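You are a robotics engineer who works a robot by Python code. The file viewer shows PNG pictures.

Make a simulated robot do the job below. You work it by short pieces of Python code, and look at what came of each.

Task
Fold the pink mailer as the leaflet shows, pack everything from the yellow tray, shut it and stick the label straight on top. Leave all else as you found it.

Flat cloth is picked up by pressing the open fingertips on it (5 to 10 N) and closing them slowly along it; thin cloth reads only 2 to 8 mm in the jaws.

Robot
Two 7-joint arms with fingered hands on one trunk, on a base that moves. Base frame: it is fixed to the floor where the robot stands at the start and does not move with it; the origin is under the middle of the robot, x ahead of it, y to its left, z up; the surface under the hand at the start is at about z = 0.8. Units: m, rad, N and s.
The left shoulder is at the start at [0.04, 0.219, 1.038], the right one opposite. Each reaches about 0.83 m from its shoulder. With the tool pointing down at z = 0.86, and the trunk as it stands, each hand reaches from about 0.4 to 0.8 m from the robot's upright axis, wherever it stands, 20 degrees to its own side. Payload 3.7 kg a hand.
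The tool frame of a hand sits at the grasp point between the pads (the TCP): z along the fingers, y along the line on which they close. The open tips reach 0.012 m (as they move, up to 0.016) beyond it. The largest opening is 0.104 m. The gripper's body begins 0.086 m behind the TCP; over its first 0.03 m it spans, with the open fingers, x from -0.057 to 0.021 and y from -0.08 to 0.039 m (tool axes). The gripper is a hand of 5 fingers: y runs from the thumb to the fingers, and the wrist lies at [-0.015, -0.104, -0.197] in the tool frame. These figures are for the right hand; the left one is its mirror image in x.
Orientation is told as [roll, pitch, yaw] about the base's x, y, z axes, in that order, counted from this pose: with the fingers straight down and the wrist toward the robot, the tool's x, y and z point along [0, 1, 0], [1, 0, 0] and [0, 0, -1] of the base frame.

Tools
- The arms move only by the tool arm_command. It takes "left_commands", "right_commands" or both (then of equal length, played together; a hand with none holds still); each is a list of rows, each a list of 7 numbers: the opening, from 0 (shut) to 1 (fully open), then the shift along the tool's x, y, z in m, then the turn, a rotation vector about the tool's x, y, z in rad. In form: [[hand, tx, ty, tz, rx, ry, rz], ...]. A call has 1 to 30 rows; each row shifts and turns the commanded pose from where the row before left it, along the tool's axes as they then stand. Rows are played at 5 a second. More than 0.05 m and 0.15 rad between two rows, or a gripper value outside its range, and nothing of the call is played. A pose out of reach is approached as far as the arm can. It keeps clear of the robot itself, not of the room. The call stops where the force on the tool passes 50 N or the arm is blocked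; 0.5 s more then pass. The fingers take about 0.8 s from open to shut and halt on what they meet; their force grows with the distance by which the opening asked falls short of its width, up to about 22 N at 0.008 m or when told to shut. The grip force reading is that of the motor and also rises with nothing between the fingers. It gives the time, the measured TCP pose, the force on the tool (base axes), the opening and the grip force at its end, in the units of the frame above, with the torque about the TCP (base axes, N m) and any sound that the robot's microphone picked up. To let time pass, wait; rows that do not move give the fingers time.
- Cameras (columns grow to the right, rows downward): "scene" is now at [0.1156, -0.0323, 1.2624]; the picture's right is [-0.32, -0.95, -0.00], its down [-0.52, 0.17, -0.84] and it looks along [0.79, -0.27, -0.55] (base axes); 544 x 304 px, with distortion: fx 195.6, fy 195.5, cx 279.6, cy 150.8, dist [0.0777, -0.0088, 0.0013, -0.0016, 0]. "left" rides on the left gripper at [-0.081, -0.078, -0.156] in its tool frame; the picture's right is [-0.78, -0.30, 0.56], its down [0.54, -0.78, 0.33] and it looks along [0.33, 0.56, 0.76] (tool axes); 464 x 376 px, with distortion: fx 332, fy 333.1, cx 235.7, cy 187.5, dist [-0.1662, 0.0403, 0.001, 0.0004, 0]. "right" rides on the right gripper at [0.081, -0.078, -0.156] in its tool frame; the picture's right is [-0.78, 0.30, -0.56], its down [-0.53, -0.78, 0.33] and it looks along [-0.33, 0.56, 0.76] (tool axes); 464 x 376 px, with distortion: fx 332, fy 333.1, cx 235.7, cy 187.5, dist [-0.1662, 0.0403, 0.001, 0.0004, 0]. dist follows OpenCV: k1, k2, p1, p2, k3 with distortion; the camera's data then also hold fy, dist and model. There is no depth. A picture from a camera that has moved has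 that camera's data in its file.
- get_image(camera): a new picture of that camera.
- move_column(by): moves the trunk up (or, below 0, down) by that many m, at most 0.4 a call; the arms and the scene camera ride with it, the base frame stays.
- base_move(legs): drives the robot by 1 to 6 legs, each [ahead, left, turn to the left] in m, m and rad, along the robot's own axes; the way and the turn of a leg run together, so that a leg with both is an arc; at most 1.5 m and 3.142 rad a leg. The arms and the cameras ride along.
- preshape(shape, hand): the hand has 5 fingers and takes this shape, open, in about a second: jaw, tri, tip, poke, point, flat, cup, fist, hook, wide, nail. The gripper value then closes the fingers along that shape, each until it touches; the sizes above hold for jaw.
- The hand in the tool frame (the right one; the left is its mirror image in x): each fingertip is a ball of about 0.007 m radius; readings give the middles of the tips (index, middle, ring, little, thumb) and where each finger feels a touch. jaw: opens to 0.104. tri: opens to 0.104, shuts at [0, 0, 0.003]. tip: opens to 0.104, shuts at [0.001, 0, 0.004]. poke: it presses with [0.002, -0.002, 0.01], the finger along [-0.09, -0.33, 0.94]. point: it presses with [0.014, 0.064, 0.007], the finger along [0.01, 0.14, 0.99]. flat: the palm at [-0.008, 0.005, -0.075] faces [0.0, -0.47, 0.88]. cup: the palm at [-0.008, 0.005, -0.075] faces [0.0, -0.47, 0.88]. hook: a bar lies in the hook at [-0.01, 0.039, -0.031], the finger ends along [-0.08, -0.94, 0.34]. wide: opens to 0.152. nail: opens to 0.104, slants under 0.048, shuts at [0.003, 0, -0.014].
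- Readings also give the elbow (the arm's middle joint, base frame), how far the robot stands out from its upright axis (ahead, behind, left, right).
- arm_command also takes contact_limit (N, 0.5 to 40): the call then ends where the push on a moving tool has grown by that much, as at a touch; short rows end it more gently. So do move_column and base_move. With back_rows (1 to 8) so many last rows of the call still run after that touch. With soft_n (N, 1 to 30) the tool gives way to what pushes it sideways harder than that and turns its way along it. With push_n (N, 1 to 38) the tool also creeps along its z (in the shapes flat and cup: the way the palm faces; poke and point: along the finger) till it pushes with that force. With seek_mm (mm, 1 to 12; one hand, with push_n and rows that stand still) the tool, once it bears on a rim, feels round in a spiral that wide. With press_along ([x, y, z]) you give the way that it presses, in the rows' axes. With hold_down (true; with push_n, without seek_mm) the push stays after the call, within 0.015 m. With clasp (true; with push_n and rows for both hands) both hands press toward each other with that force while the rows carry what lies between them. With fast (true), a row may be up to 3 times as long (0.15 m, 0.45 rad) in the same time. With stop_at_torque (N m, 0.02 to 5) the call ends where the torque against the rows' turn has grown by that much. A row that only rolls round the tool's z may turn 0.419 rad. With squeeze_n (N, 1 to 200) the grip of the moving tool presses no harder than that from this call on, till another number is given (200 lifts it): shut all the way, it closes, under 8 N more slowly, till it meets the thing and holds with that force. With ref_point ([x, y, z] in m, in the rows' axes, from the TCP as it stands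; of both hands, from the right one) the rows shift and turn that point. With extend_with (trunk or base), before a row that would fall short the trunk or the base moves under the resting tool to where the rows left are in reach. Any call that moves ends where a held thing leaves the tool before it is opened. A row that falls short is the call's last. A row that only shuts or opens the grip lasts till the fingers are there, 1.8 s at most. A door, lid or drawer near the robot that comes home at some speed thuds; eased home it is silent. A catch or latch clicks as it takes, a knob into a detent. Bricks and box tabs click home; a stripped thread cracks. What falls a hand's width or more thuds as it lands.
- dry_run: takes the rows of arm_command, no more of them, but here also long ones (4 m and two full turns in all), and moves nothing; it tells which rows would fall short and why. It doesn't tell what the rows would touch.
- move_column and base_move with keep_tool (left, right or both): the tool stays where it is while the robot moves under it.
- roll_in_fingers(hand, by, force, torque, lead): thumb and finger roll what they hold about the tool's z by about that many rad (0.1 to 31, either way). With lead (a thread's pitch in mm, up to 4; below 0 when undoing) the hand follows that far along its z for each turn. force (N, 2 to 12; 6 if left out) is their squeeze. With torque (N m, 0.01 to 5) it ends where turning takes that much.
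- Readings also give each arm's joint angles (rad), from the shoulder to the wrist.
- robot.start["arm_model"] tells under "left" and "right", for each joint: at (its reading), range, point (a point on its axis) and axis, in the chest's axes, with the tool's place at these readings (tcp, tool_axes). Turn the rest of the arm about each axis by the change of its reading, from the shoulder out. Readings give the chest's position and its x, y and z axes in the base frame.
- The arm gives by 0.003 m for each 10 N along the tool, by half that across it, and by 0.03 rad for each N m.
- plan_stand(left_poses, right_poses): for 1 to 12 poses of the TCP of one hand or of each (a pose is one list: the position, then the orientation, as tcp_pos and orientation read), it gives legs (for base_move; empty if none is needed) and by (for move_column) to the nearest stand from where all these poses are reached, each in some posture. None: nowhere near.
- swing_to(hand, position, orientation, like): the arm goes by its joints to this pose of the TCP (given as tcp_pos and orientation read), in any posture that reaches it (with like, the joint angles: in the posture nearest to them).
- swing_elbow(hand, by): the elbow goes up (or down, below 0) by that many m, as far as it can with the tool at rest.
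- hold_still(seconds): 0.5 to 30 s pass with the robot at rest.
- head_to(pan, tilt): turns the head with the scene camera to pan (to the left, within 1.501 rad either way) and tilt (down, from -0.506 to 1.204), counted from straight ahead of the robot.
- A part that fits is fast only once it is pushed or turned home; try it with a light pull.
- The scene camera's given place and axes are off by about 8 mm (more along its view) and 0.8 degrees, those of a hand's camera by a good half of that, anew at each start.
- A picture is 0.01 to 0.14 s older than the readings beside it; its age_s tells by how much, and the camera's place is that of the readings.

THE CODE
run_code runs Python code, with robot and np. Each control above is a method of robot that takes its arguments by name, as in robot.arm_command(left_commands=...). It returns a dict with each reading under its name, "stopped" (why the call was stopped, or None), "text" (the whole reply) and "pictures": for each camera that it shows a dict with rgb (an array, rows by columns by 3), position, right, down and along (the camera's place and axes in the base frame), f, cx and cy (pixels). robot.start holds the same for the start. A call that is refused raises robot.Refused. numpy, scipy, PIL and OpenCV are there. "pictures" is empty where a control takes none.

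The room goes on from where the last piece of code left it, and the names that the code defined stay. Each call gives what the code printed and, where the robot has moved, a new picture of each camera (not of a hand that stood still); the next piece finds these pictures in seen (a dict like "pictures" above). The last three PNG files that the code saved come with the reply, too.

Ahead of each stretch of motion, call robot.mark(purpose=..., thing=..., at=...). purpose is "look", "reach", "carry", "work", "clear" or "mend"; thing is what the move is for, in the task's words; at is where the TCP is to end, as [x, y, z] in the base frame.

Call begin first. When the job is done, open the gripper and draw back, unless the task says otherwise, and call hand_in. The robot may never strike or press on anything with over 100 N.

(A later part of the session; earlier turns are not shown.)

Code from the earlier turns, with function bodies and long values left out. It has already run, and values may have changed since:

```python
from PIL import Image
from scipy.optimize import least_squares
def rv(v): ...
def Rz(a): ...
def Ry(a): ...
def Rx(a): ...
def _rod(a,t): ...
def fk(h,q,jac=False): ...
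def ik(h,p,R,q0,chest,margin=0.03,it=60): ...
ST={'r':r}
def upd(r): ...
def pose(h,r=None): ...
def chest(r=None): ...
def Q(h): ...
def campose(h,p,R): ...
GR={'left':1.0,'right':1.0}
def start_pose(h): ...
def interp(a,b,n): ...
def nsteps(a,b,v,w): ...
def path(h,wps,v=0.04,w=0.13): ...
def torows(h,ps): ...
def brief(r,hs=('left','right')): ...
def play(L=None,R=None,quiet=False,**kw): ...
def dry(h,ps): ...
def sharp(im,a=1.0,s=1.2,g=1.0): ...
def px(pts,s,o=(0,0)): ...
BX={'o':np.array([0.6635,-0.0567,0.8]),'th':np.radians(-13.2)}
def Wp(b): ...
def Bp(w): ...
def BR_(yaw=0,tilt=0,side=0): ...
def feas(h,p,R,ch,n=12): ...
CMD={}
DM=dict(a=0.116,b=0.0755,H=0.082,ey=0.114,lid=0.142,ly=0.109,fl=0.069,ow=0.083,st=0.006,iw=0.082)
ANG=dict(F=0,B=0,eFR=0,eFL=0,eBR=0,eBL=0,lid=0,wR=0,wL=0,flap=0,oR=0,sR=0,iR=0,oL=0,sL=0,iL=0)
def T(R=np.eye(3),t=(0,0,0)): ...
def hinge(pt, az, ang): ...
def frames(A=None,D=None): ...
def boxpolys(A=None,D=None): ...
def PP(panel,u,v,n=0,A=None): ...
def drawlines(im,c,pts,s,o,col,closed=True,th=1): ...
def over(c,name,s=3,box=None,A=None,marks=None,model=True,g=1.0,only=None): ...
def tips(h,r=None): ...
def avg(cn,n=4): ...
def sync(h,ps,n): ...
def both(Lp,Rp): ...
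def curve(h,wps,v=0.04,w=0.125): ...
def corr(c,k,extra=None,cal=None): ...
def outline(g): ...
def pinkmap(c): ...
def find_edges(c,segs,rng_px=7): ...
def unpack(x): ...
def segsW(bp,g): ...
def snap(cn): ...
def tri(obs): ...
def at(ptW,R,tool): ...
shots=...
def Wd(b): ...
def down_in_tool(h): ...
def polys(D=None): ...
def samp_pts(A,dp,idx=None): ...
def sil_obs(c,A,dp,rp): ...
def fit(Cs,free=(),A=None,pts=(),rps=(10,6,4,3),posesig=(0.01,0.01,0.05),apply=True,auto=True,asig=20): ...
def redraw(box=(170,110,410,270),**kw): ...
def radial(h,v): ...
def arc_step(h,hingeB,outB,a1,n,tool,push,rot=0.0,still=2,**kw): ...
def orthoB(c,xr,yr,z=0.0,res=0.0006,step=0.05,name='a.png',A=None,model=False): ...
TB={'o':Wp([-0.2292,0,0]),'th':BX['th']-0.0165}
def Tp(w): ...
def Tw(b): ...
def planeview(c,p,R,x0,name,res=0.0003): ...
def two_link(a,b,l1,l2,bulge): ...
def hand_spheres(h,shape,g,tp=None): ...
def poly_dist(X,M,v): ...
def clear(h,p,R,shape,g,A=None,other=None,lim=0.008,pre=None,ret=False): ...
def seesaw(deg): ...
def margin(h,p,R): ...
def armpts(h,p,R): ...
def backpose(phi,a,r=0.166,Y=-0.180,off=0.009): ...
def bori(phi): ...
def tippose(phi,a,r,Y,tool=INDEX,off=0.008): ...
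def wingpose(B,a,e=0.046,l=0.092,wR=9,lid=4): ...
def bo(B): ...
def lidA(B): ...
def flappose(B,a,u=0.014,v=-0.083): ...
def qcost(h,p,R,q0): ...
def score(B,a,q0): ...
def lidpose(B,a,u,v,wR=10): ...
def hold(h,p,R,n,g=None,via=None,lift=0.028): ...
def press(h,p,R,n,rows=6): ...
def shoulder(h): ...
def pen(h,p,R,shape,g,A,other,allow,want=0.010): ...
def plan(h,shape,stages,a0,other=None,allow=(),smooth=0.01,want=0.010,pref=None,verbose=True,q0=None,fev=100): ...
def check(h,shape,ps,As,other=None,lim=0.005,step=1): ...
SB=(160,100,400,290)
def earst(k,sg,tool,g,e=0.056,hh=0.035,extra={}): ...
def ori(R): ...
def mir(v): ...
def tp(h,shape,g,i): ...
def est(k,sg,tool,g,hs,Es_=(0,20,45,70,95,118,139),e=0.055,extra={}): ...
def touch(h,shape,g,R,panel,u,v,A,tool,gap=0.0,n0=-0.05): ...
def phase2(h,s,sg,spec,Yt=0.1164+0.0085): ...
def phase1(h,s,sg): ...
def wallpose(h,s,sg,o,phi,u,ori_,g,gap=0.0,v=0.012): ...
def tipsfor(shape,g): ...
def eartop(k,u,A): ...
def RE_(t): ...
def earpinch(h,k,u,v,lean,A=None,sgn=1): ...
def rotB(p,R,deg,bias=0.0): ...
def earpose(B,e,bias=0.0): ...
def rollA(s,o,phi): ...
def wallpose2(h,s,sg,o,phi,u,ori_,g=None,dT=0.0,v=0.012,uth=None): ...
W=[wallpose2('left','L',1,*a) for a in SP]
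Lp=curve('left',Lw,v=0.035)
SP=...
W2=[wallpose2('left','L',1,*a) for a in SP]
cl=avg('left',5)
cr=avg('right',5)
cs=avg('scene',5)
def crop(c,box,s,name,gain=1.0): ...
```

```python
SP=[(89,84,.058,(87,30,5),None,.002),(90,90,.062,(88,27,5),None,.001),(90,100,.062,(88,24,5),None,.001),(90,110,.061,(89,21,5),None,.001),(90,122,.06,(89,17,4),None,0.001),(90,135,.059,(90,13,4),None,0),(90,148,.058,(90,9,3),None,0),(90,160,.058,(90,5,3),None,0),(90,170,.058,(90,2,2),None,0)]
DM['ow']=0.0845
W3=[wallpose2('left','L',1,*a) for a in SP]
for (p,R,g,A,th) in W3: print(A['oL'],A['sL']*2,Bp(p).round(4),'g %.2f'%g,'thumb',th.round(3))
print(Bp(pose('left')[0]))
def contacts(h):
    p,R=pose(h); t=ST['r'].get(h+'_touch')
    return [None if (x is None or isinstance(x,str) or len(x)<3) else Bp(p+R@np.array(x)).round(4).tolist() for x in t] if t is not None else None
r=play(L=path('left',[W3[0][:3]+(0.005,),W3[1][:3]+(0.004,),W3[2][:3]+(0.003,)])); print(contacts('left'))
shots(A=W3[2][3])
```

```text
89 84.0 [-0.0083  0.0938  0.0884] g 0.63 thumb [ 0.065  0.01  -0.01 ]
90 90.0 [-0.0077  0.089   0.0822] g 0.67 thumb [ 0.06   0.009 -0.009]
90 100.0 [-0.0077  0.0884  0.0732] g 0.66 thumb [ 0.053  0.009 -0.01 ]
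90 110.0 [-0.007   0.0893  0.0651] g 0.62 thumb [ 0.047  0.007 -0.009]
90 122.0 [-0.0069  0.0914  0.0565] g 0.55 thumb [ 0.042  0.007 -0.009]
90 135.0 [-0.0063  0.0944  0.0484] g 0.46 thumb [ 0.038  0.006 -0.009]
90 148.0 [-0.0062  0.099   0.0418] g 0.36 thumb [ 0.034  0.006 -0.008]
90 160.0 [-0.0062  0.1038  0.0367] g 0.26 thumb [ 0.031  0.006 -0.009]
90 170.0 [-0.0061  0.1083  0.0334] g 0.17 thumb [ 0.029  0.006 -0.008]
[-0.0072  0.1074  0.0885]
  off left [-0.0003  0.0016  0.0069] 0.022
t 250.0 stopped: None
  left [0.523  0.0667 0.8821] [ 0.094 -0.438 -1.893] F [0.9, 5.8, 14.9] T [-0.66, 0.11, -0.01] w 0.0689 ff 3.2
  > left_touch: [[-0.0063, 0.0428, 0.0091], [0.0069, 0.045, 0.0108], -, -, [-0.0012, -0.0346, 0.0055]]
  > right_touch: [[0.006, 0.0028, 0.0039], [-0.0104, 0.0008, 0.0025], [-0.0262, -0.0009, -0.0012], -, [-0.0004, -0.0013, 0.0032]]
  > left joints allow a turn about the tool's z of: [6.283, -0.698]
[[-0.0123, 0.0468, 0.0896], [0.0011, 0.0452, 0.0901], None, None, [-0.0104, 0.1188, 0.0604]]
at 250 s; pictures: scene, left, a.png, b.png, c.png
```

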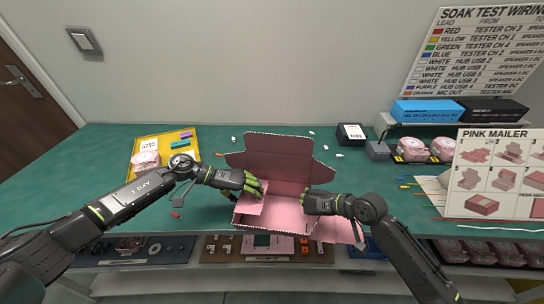

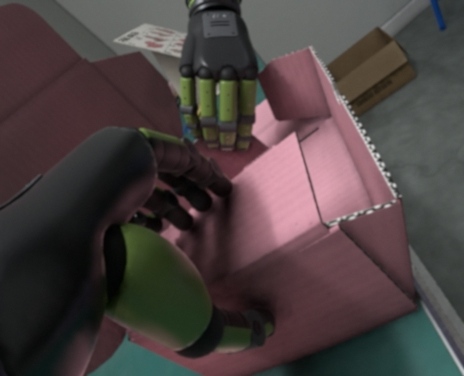

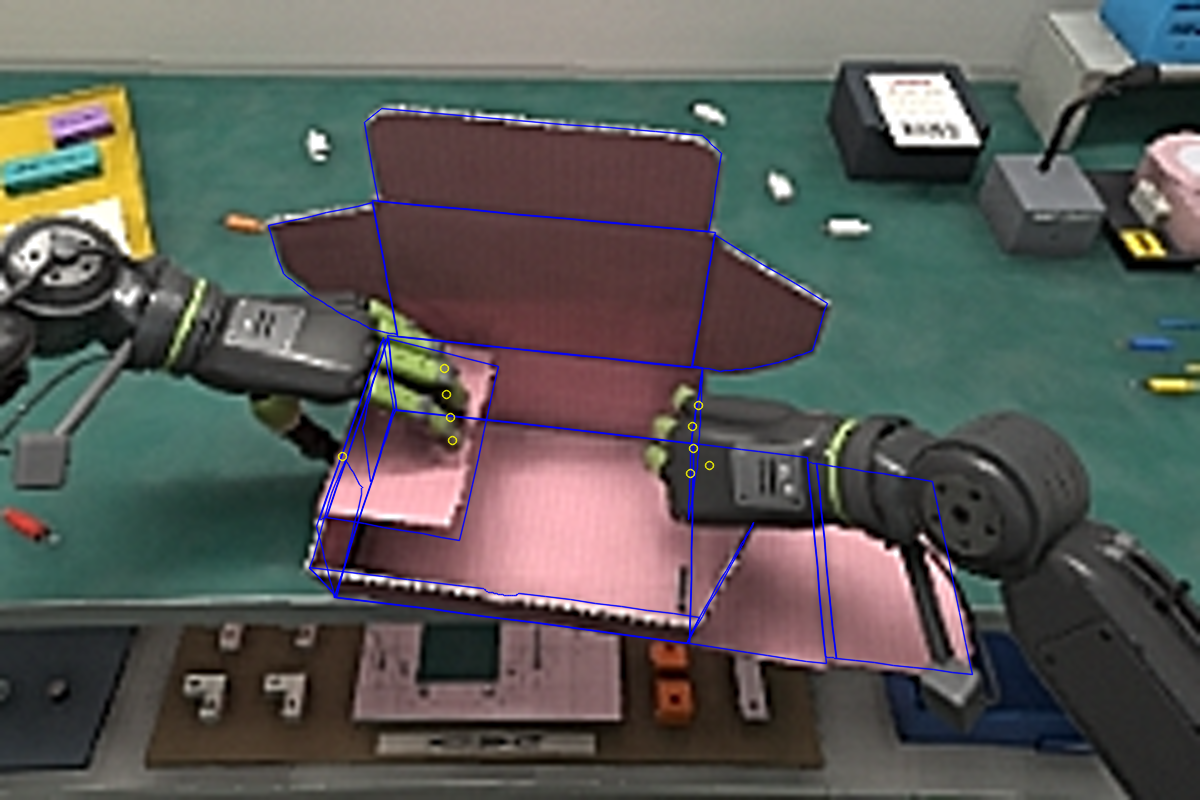

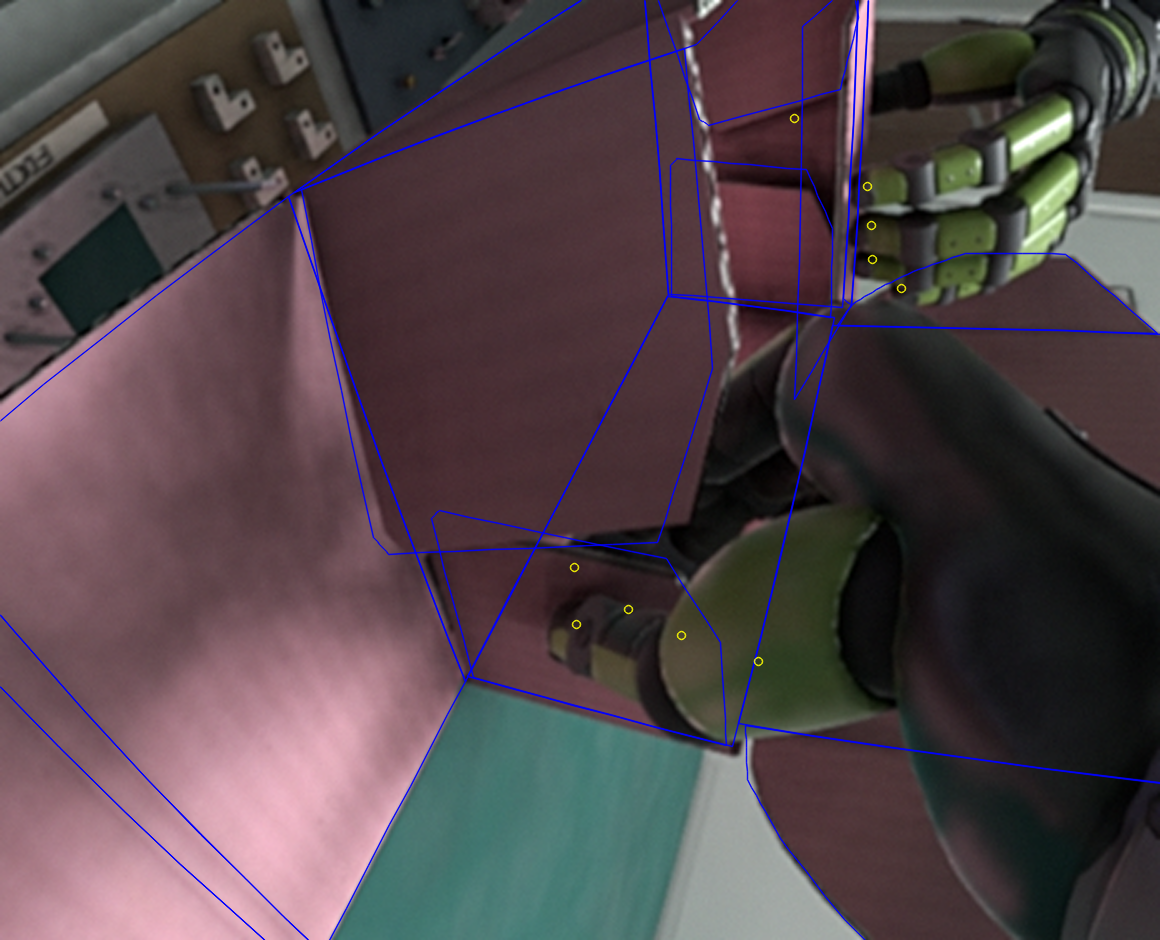

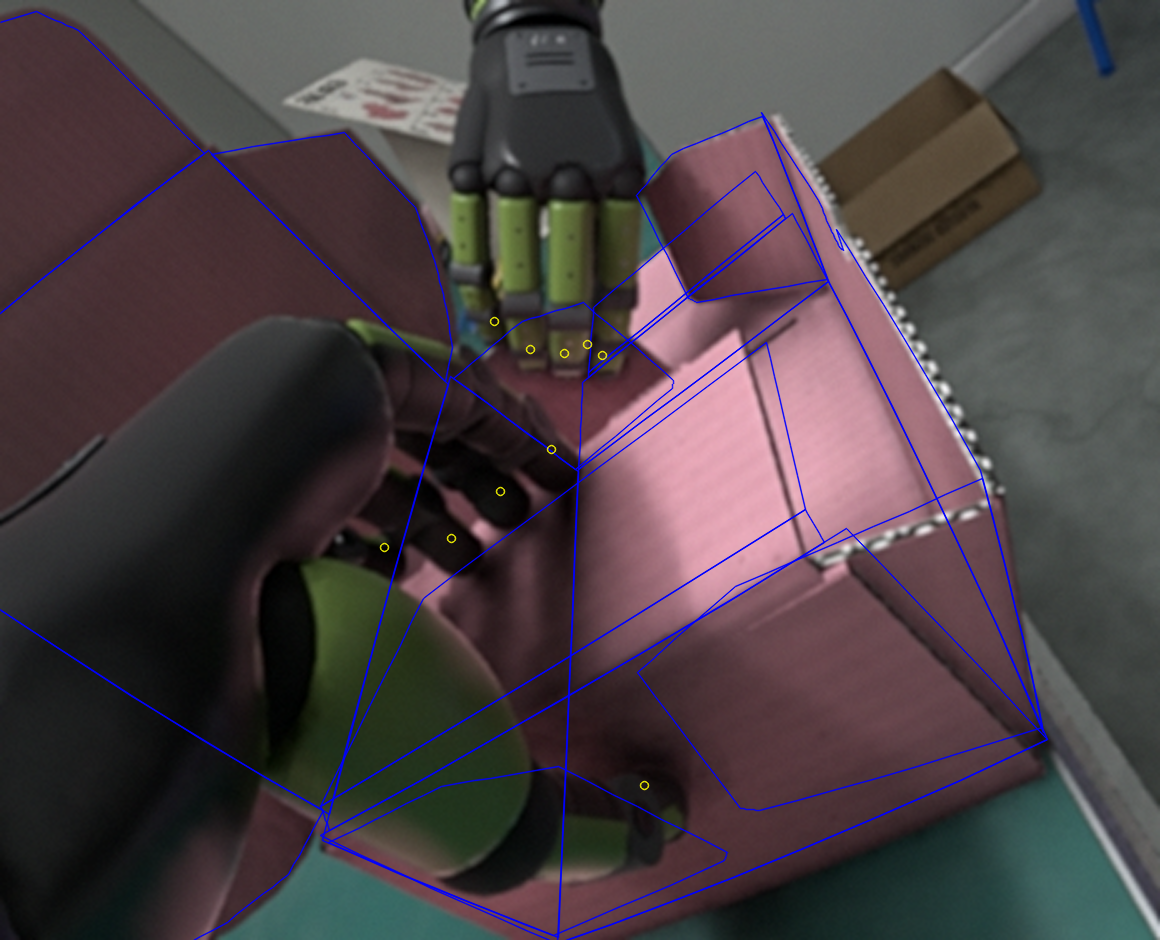

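```python
def tips_pose(h,Tb_,Ib_,side,fi=0):
    T_,I_=Wp(Tb_),Wp(Ib_); L=np.linalg.norm(I_-T_)
    gs=np.linspace(0,1,201); ds=[np.linalg.norm(tp(h,'jaw',g,fi)-tp(h,'jaw',g,4)) for g in gs]; g=float(np.interp(L,ds,gs))
    dt=tp(h,'jaw',g,fi)-tp(h,'jaw',g,4); d=np.array(Ib_)-np.array(Tb_)
    x0=[np.degrees(np.arctan2(d[1],d[0])),np.degrees(np.arcsin(d[2]/np.linalg.norm(d)))]
    s=least_squares(lambda a:BR_(a[0],a[1],side)@dt/np.linalg.norm(dt)-(I_-T_)/L,x0); R=BR_(*s.x,side)
    return (at(I_,R,tp(h,'jaw',g,fi)),R,g)
def Iw(A,u,X,n=-0.0082): return Bp(PP('iL',u,-X,n,A))
def AL_(o,s,i,F): return {'oL':o,'sL':s,'iL':i,'F':F,'eFL':90,'eBL':90}
ANG['F']=70; OR=(*pose('right'),'jaw',0.03)
EP=[(AL_(90,25,57,70),.066,-.014,(-0.022,0.134,0.066),5),
    (AL_(90,25,56,70),.066,-.028,(-0.072,0.136,0.066),4),
    (AL_(90,25,56,70),.066,-.038,(-0.110,0.127,0.066),3),
    (AL_(90,25,56,70),.066,-.04,(-0.116,0.100,0.064),3),
    (AL_(90,25,56,78),.066,-.04,(-0.099,0.098,0.065),4),
    (AL_(90,27,58,88),.066,-.04,(-0.0868,0.098,0.066),5),
    (AL_(90,32,68,88),.066,-.04,(-0.0868,0.098,0.063),13),
    (AL_(90,38,76,88),.066,-.04,(-0.0866,0.098,0.059),19),
    (AL_(90,46,80,88),.066,-.04,(-0.0864,0.098,0.055),25)]
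E=[]
for A,u,X,T_,sd in EP:
    w=tips_pose('left',T_,Iw(A,u,X),sd); E.append(w)
    print(Bp(w[0]).round(3),ori(w[1]).round(),'g %.2f'%w[2],margin('left',w[0],w[1]),clear('left',w[0],w[1],'jaw',w[2],A=A,other=OR,lim=0.007))
d=dry('left',E)
```

```text
[-0.015  0.093  0.09 ] [-81.  28.   5.] g 0.77 0.93 index3/iL- 0, middle3/iL- 1
[-0.048  0.095  0.091] [-59.  25.   4.] g 0.88 0.61 index3/iL- 0, middle3/iL- 2
[-0.073  0.091  0.091] [-44.  23.   3.] g 0.95 0.37 index3/iL- 0, middle3/iL- 2
[-0.077  0.078  0.09 ] [-30.  27.   3.] g 0.83 0.25 index3/iL- 0, middle3/iL- 3
[-0.069  0.077  0.09 ] [-35.  31.   4.] g 0.70 0.32 index3/iL- 0, thumb3/F- 1, middle3/iL- 3, thumb2/F- 6
[-0.063  0.076  0.089] [-42.  31.   5.] g 0.61 0.38 thumb3/F- 0, index3/iL- 0, middle3/iL- 2
[-0.062  0.074  0.079] [-43.  21.  13.] g 0.56 0.33 index3/iL- 0, thumb3/F- 0, middle3/iL- 1, ring3/iL- 6
[-0.062  0.075  0.069] [-42.  13.  19.] g 0.52 0.32 middle3/iL- -1, thumb3/F- 0, index3/iL- 0, ring3/iL- 3, thumb2/F- 7
[-0.062  0.077  0.06 ] [-39.   6.  25.] g 0.47 0.33 middle3/iL- -2, thumb3/F- 0, index3/iL- 0, ring3/iL- 1, thumb2/F- 6
left left hand would fall short: row 9 (row 9: joint 5 at its end (1 is at the shoulder); short by 0.008 m and 0.157 rad; another posture of the arm reaches the last pose; with extend_with the robot looks for a place from which the rows are in reach)
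left fingertips at the last pose, as now bent (base frame): [[0.488, 0.031, 0.849], [0.499, 0.041, 0.858], [0.509, 0.053, 0.867], [0.516, 0.056, 0.884], [0.45, 0.108, 0.846]]
at 250 s; pictures: scene
```

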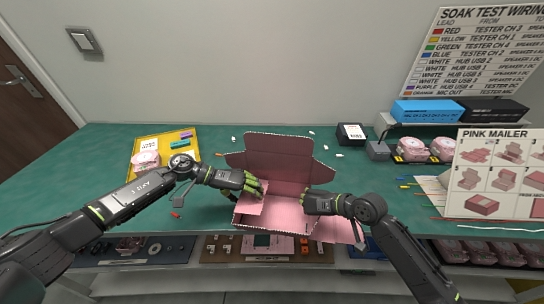

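```python
def tips_touch(h,A,u,X,T_,sd,fi=1):
    for n in np.arange(-0.03,-0.005,0.0005):
        w=tips_pose(h,T_,Iw(A,u,X,n),sd,fi); c=clear(h,w[0],w[1],'jaw',w[2],A=A,lim=0.001,ret=True)
        if any(k[1].startswith('iL') and d<=0 for k,d in c.items()): break
    return w
EP=[(AL_(90,25,57,70),.066,0.002,(-0.022,0.134,0.066),5),
    (AL_(90,25,56,70),.062,-.014,(-0.072,0.136,0.066),2),
    (AL_(90,25,56,70),.060,-.026,(-0.110,0.128,0.066),0),
    (AL_(90,25,56,70),.060,-.031,(-0.116,0.103,0.064),0),
    (AL_(90,25,56,78),.062,-.031,(-0.099,0.101,0.065),0),
    (AL_(90,27,58,88),.064,-.031,(-0.0868,0.101,0.066),2),
    (AL_(90,32,68,88),.065,-.031,(-0.0868,0.101,0.063),7),
    (AL_(90,38,76,88),.066,-.031,(-0.0866,0.101,0.059),11),
    (AL_(90,46,80,88),.067,-.031,(-0.0864,0.101,0.054),14)]
E=[]
for A,u,X,T_,sd in EP:
    w=tips_touch('left',A,u,X,T_,sd); E.append(w)
    print(Bp(w[0]).round(3),ori(w[1]).round(),'g %.2f'%w[2],margin('left',w[0],w[1]),clear('left',w[0],w[1],'jaw',w[2],A=A,other=OR,lim=0.007))
d=dry('left',E)
```

```text
[-0.016  0.092  0.09 ] [-81.  27.   5.] g 0.79 0.93 index3/iL- -0, middle3/iL- 1, ring3/iL- 7
[-0.048  0.093  0.091] [-61.  24.   2.] g 0.90 0.65 index3/iL- -0, middle3/iL- 1
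[-0.073  0.089  0.091] [-46.  22.   0.] g 0.99 0.42 index3/iL- -0, middle3/iL- 1
[-0.078  0.076  0.09 ] [-36.  26.   0.] g 0.88 0.31 index3/iL- -0, middle3/iL- 1
[-0.07   0.074  0.091] [-42.  30.  -0.] g 0.75 0.40 index3/iL- -0, middle3/iL- 1, thumb3/F- 1, thumb2/F- 4, thumb2/eFL+ 6, thumb3/eFL+ 6
[-0.064  0.073  0.089] [-51.  29.   2.] g 0.66 0.48 index3/iL- -0, middle3/iL- 0, thumb3/F- 0, thumb2/F- 5, ring3/iL- 6, thumb2/eFL+ 7
[-0.064  0.071  0.078] [-52.  18.   7.] g 0.63 0.43 middle3/iL- -0, thumb3/F- 0, index3/iL- 1, ring3/iL- 4, thumb2/F- 4
[-0.063  0.071  0.067] [-52.   9.  11.] g 0.59 0.42 middle3/iL- -0, thumb3/F- 0, index3/iL- 2, ring3/iL- 3, thumb2/F- 4
[-0.063  0.073  0.057] [-50.   2.  14.] g 0.55 0.43 middle3/iL- -0, thumb3/F- 0, ring3/iL- 1, thumb2/F- 3, index3/iL- 4
left every row is in reach
left fingertips at the last pose, as now bent (base frame): [[0.477, 0.025, 0.843], [0.491, 0.032, 0.849], [0.504, 0.042, 0.856], [0.515, 0.044, 0.871], [0.453, 0.108, 0.845]]
at 250 s; pictures: scene
```

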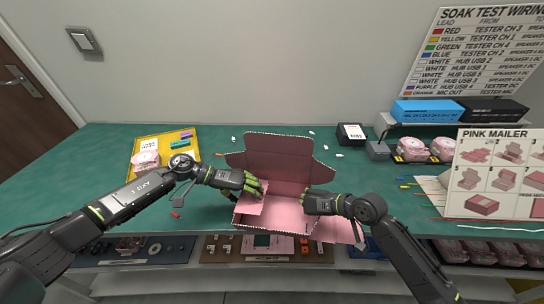

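```python
robot.mark(purpose='mend',thing='front wall of the pink mailer, held upright by the left thumb during the roll',at=E[5][0].tolist())
CMD['left']=(W3[2][0],W3[2][1]); GR['left']=W3[2][2]
r=play(L=curve('left',E[:4],v=0.014,w=0.11)); print(contacts('left'))
shots(A=EP[3][0])
```

```text
off left [-0.0002  0.0002 -0.004 ] 0.009
t 252.6 stopped: None
  left [0.4532 0.078  0.8881] [ 0.01  -0.459 -0.985] F [-0.3, 0.6, 1.2] T [-0.06, 0.0, 0.0] w 0.0939 ff 0.0
  > left_touch: [[-0.0071, 0.0511, 0.0091], -, -, -, -]
  > right_touch: [[0.0059, 0.0025, 0.0036], [-0.0109, 0.0007, 0.0025], [-0.0254, -0.0008, -0.0015], -, [-0.0004, -0.0007, 0.0034]]
  > left joints allow a turn about the tool's z of: [5.061, -0.349]
[[-0.0414, 0.0409, 0.1006], None, None, None, None]
at 253 s; pictures: scene, left, a.png, b.png, c.png
```

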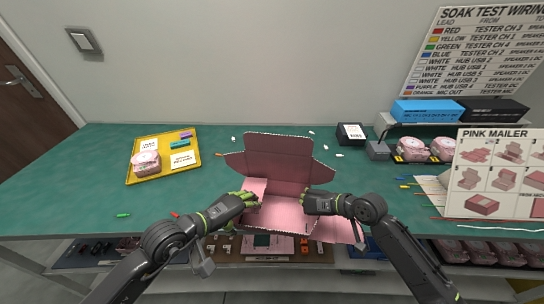

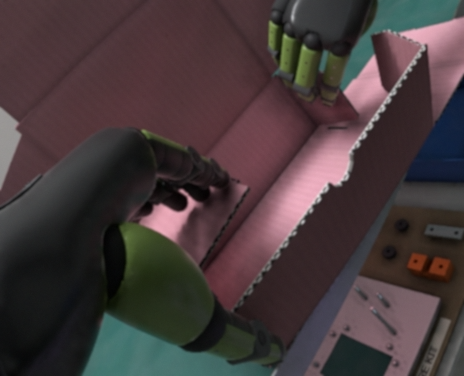

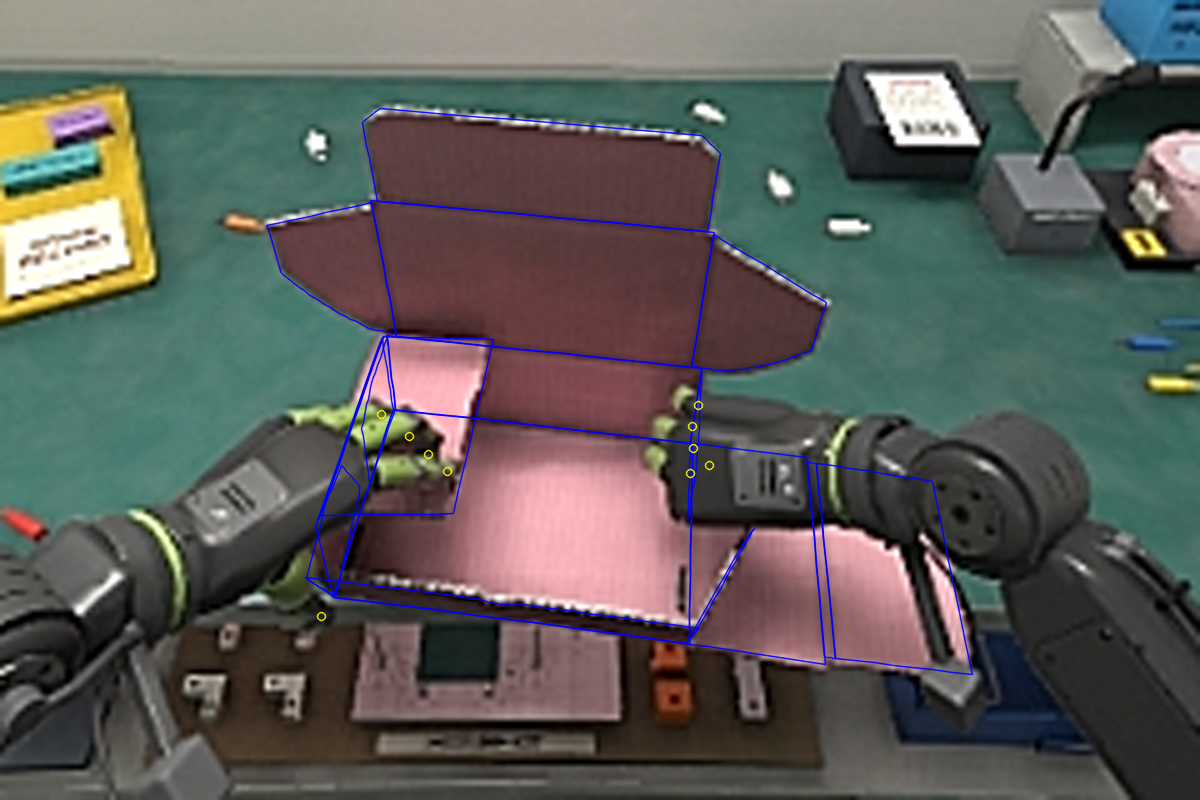

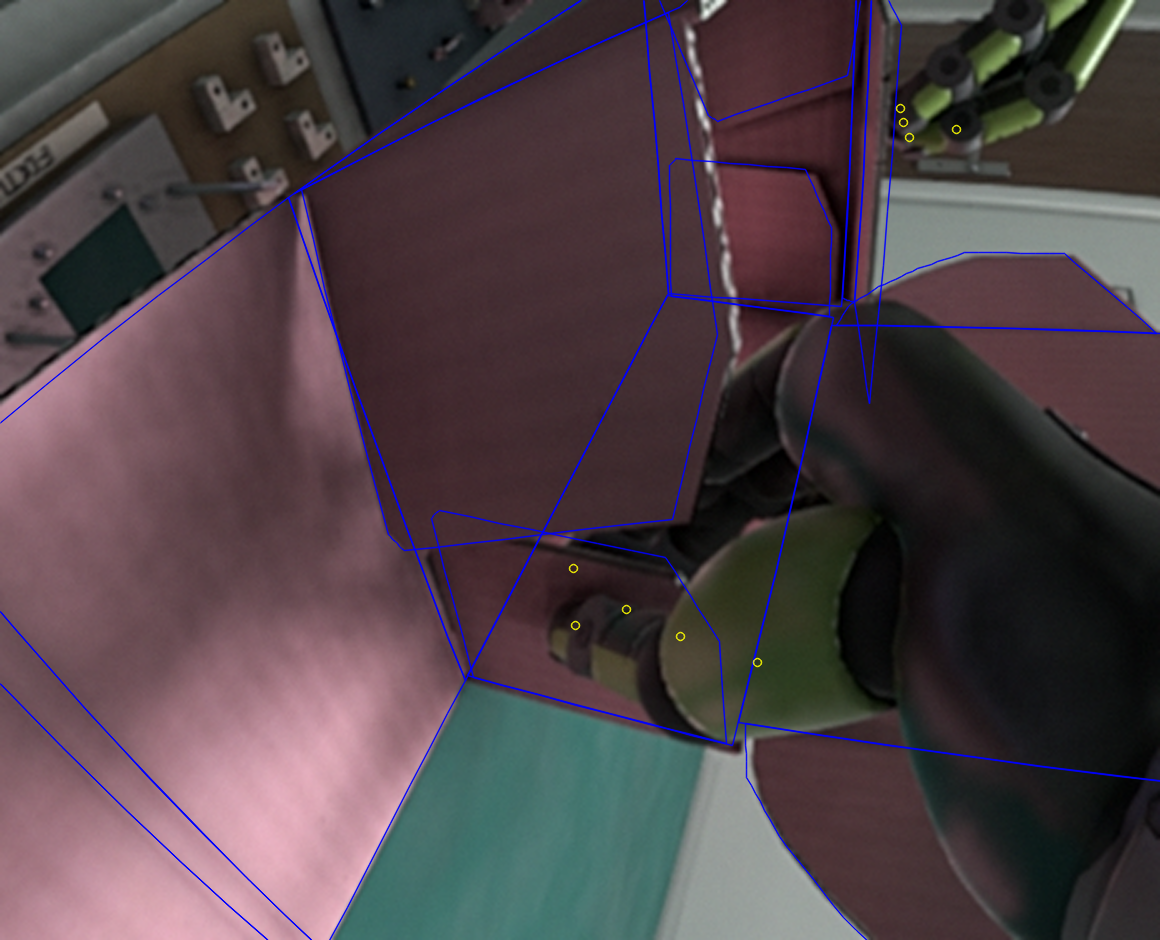

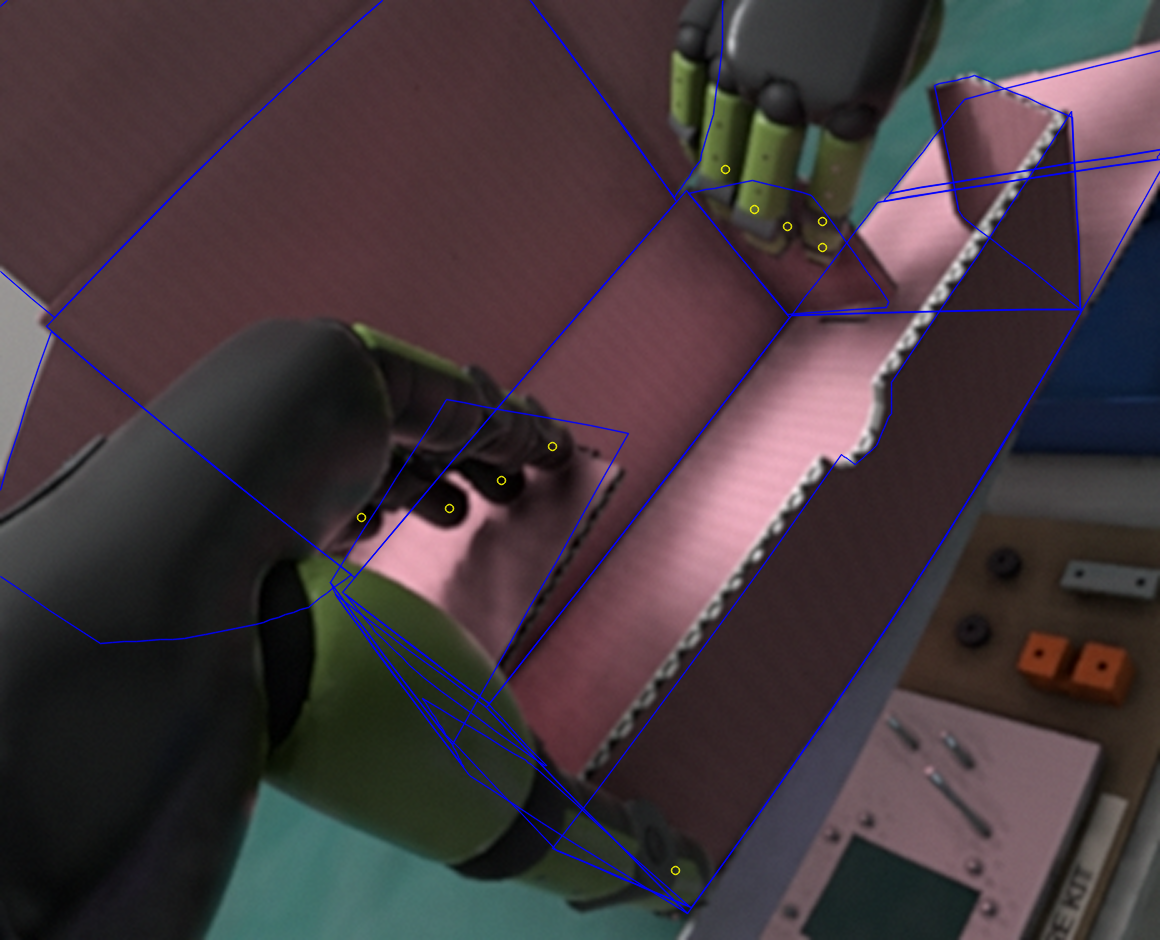

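```python
robot.mark(purpose='work',thing='left inner wall of the pink mailer, with the front wall held upright',at=E[8][0].tolist())
E2=[(w[0]+Wd([0,0.002,-0.002 if i<2 else 0]),w[1],w[2]) for i,w in enumerate(E[4:])]
r=play(L=curve('left',E2[:3],v=0.005,w=0.06)); print(contacts('left'))
shots(A=EP[6][0])
```

```text
t 255.5 stopped: None
  left [0.4651 0.071  0.8794] [ 0.119 -0.314 -1.267] F [0.9, -0.9, 0.6] T [-0.03, -0.01, 0.0] w 0.0655 ff 0.1
  > left_touch: [-, [0.0143, 0.0393, 0.0118], -, -, -]
  > right_touch: [[0.0064, 0.0036, 0.0033], [-0.011, 0.0006, 0.0027], [-0.0278, -0.0021, -0.0007], -, [-0.0011, -0.0016, 0.0032]]
  > left joints allow a turn about the tool's z of: [4.887, -0.524]
[None, [-0.027, 0.0512, 0.0801], None, None, None]
at 256 s; pictures: scene, left, a.png, b.png, c.png
```

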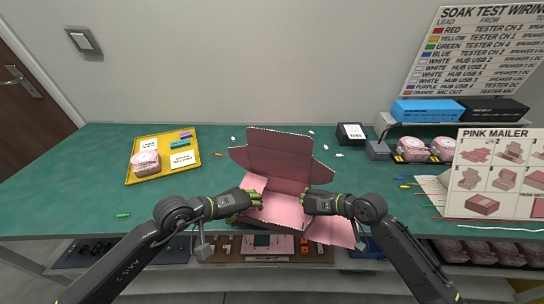

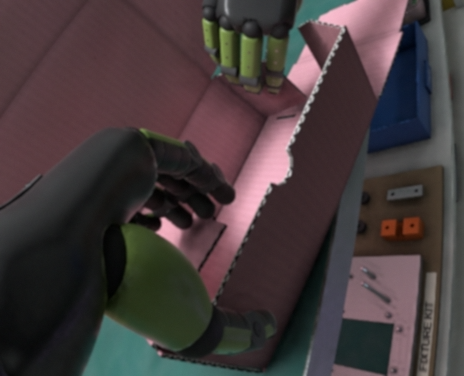

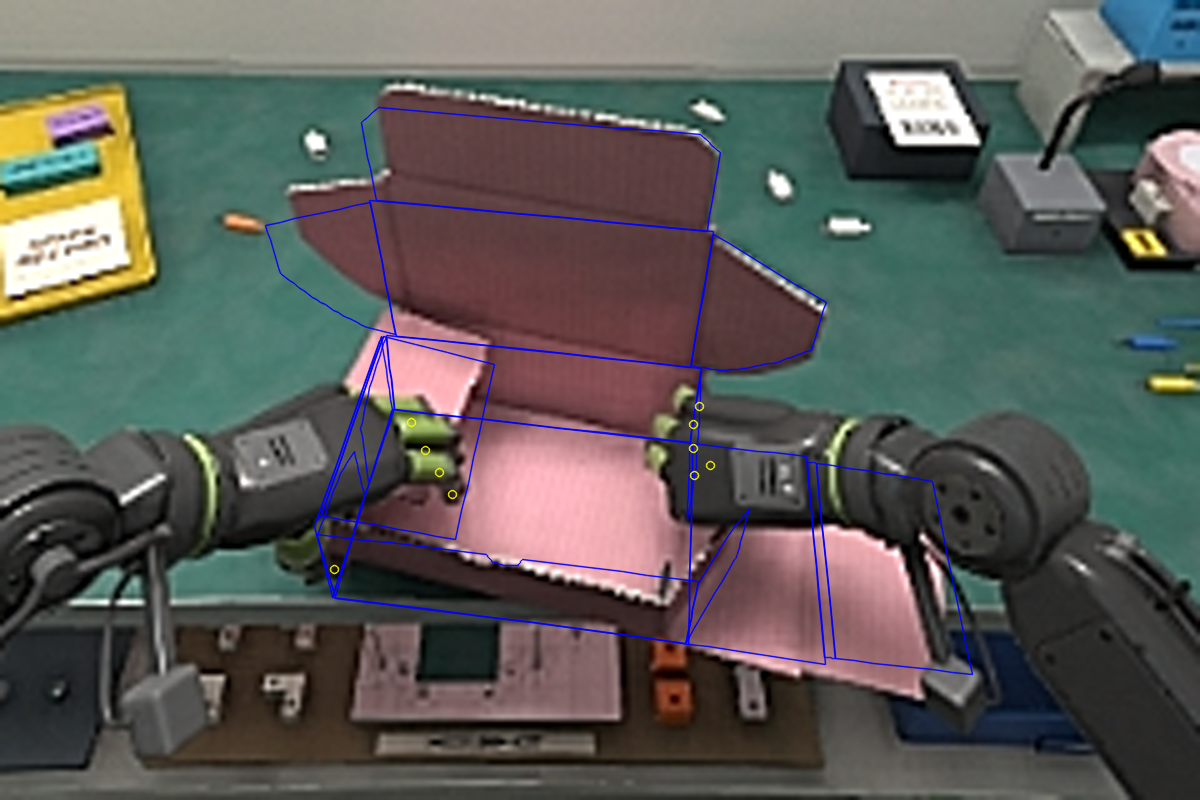

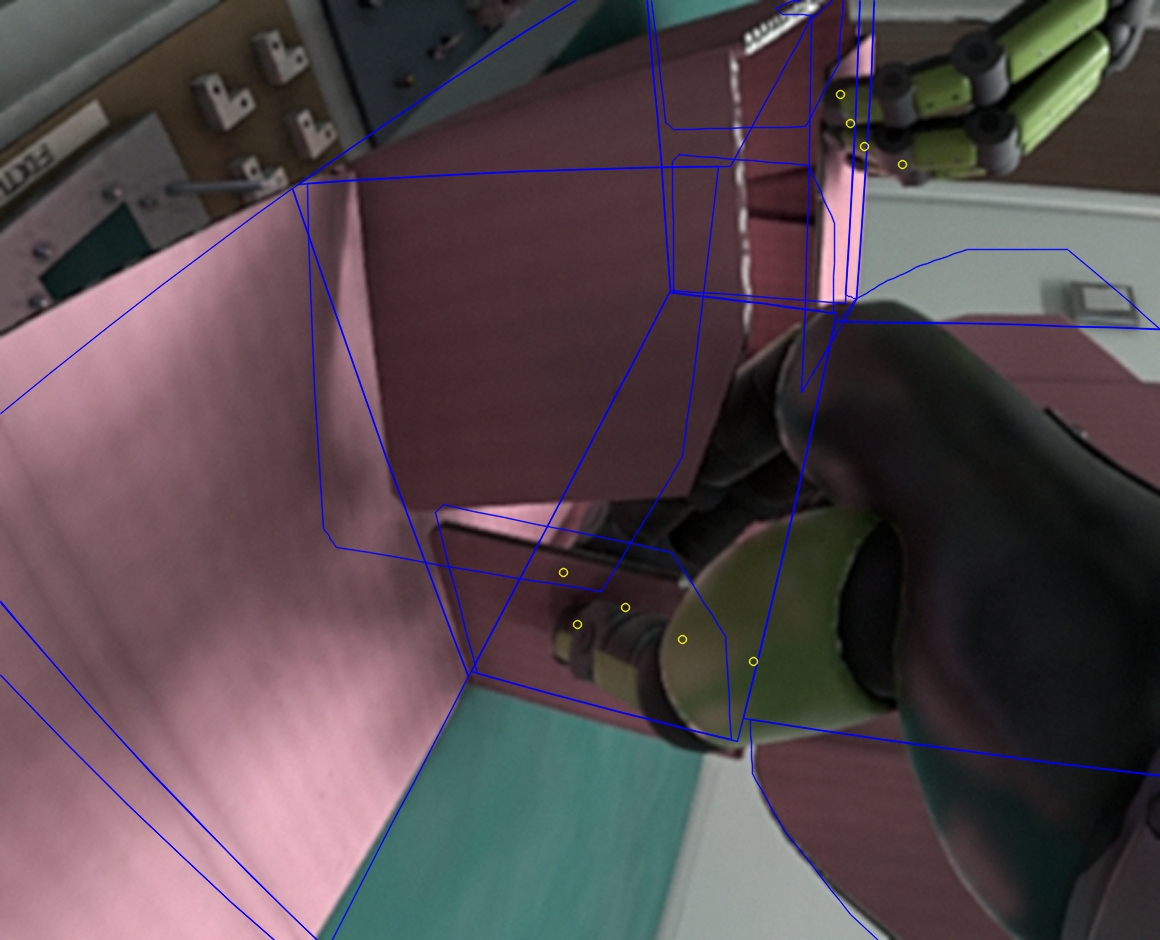

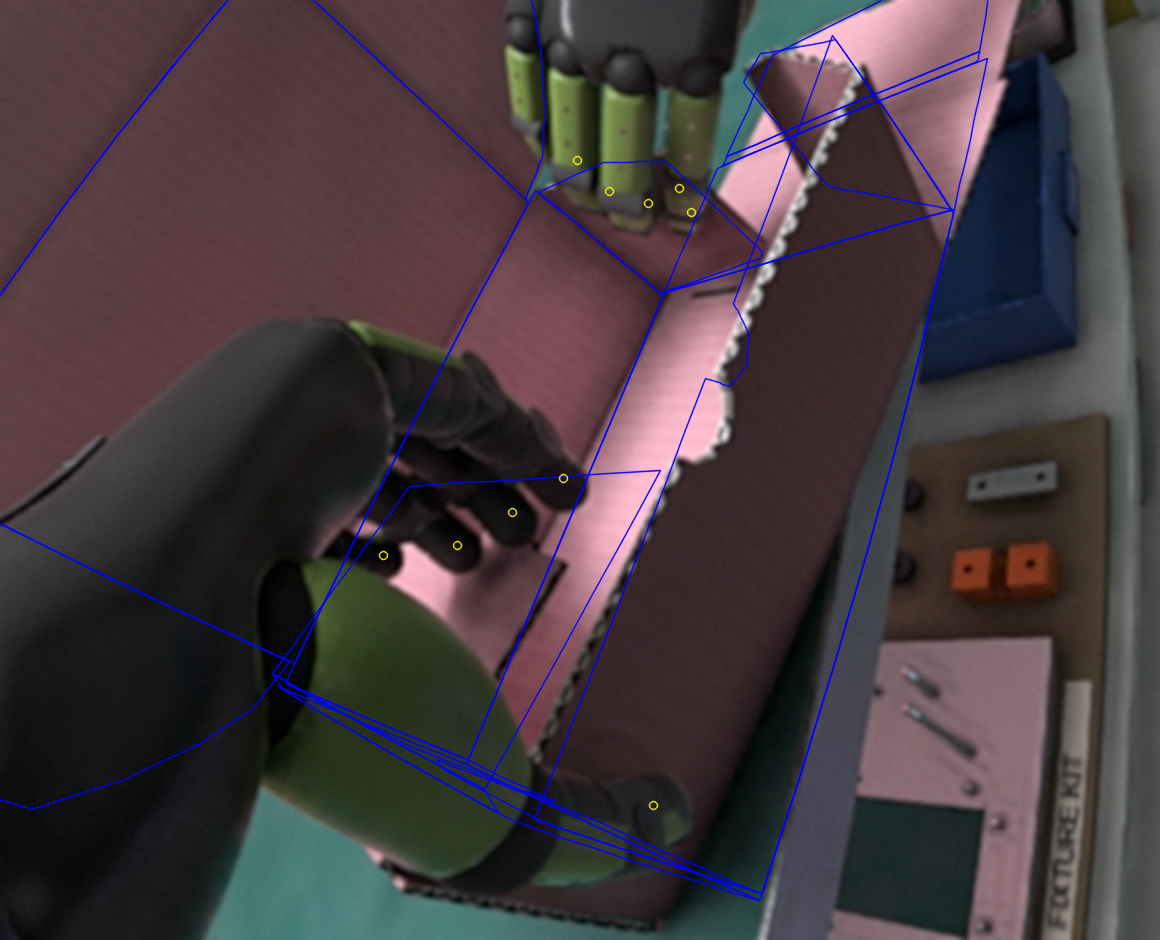

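```python
piv=Wp([0.076,-0.1145,0]); dth=np.radians(-7.0)
BX['o']=piv+Rz(dth)@(BX['o']-piv); BX['th']+=dth
ANG.update(F=77,oL=90,sL=32,iL=67,eBR=98,eBL=90,eFL=90)
A=fit(list(C.values()),['B','lid','oL','iL'],posesig=(0.005,0.005,0.03),asig=4,apply=True)
redraw(box=SB)
print(np.degrees(BX['th']-TB['th']),Tp(BX['o']),Bp(tips('left')).round(4))
```

```text
n [36, 28, 7] rms 0.93 shift(box axes) [0.002  0.0099] turn -0.37 {'B': (np.float64(81.9), np.float64(2.3)), 'lid': (np.float64(16.1), np.float64(2.7)), 'oL': (np.float64(91.7), np.float64(0.7)), 'iL': (np.float64(67.0), np.float64(4.0))}
-14.719306483301931 [0.0809 0.0197 0.    ] [[-0.0638  0.0123  0.0856]
 [-0.0526  0.0247  0.0881]
 [-0.0422  0.0383  0.0925]
 [-0.0338  0.0496  0.1062]
 [-0.116   0.0711  0.0621]]
at 256 s; pictures: a.png, b.png, c.png
```

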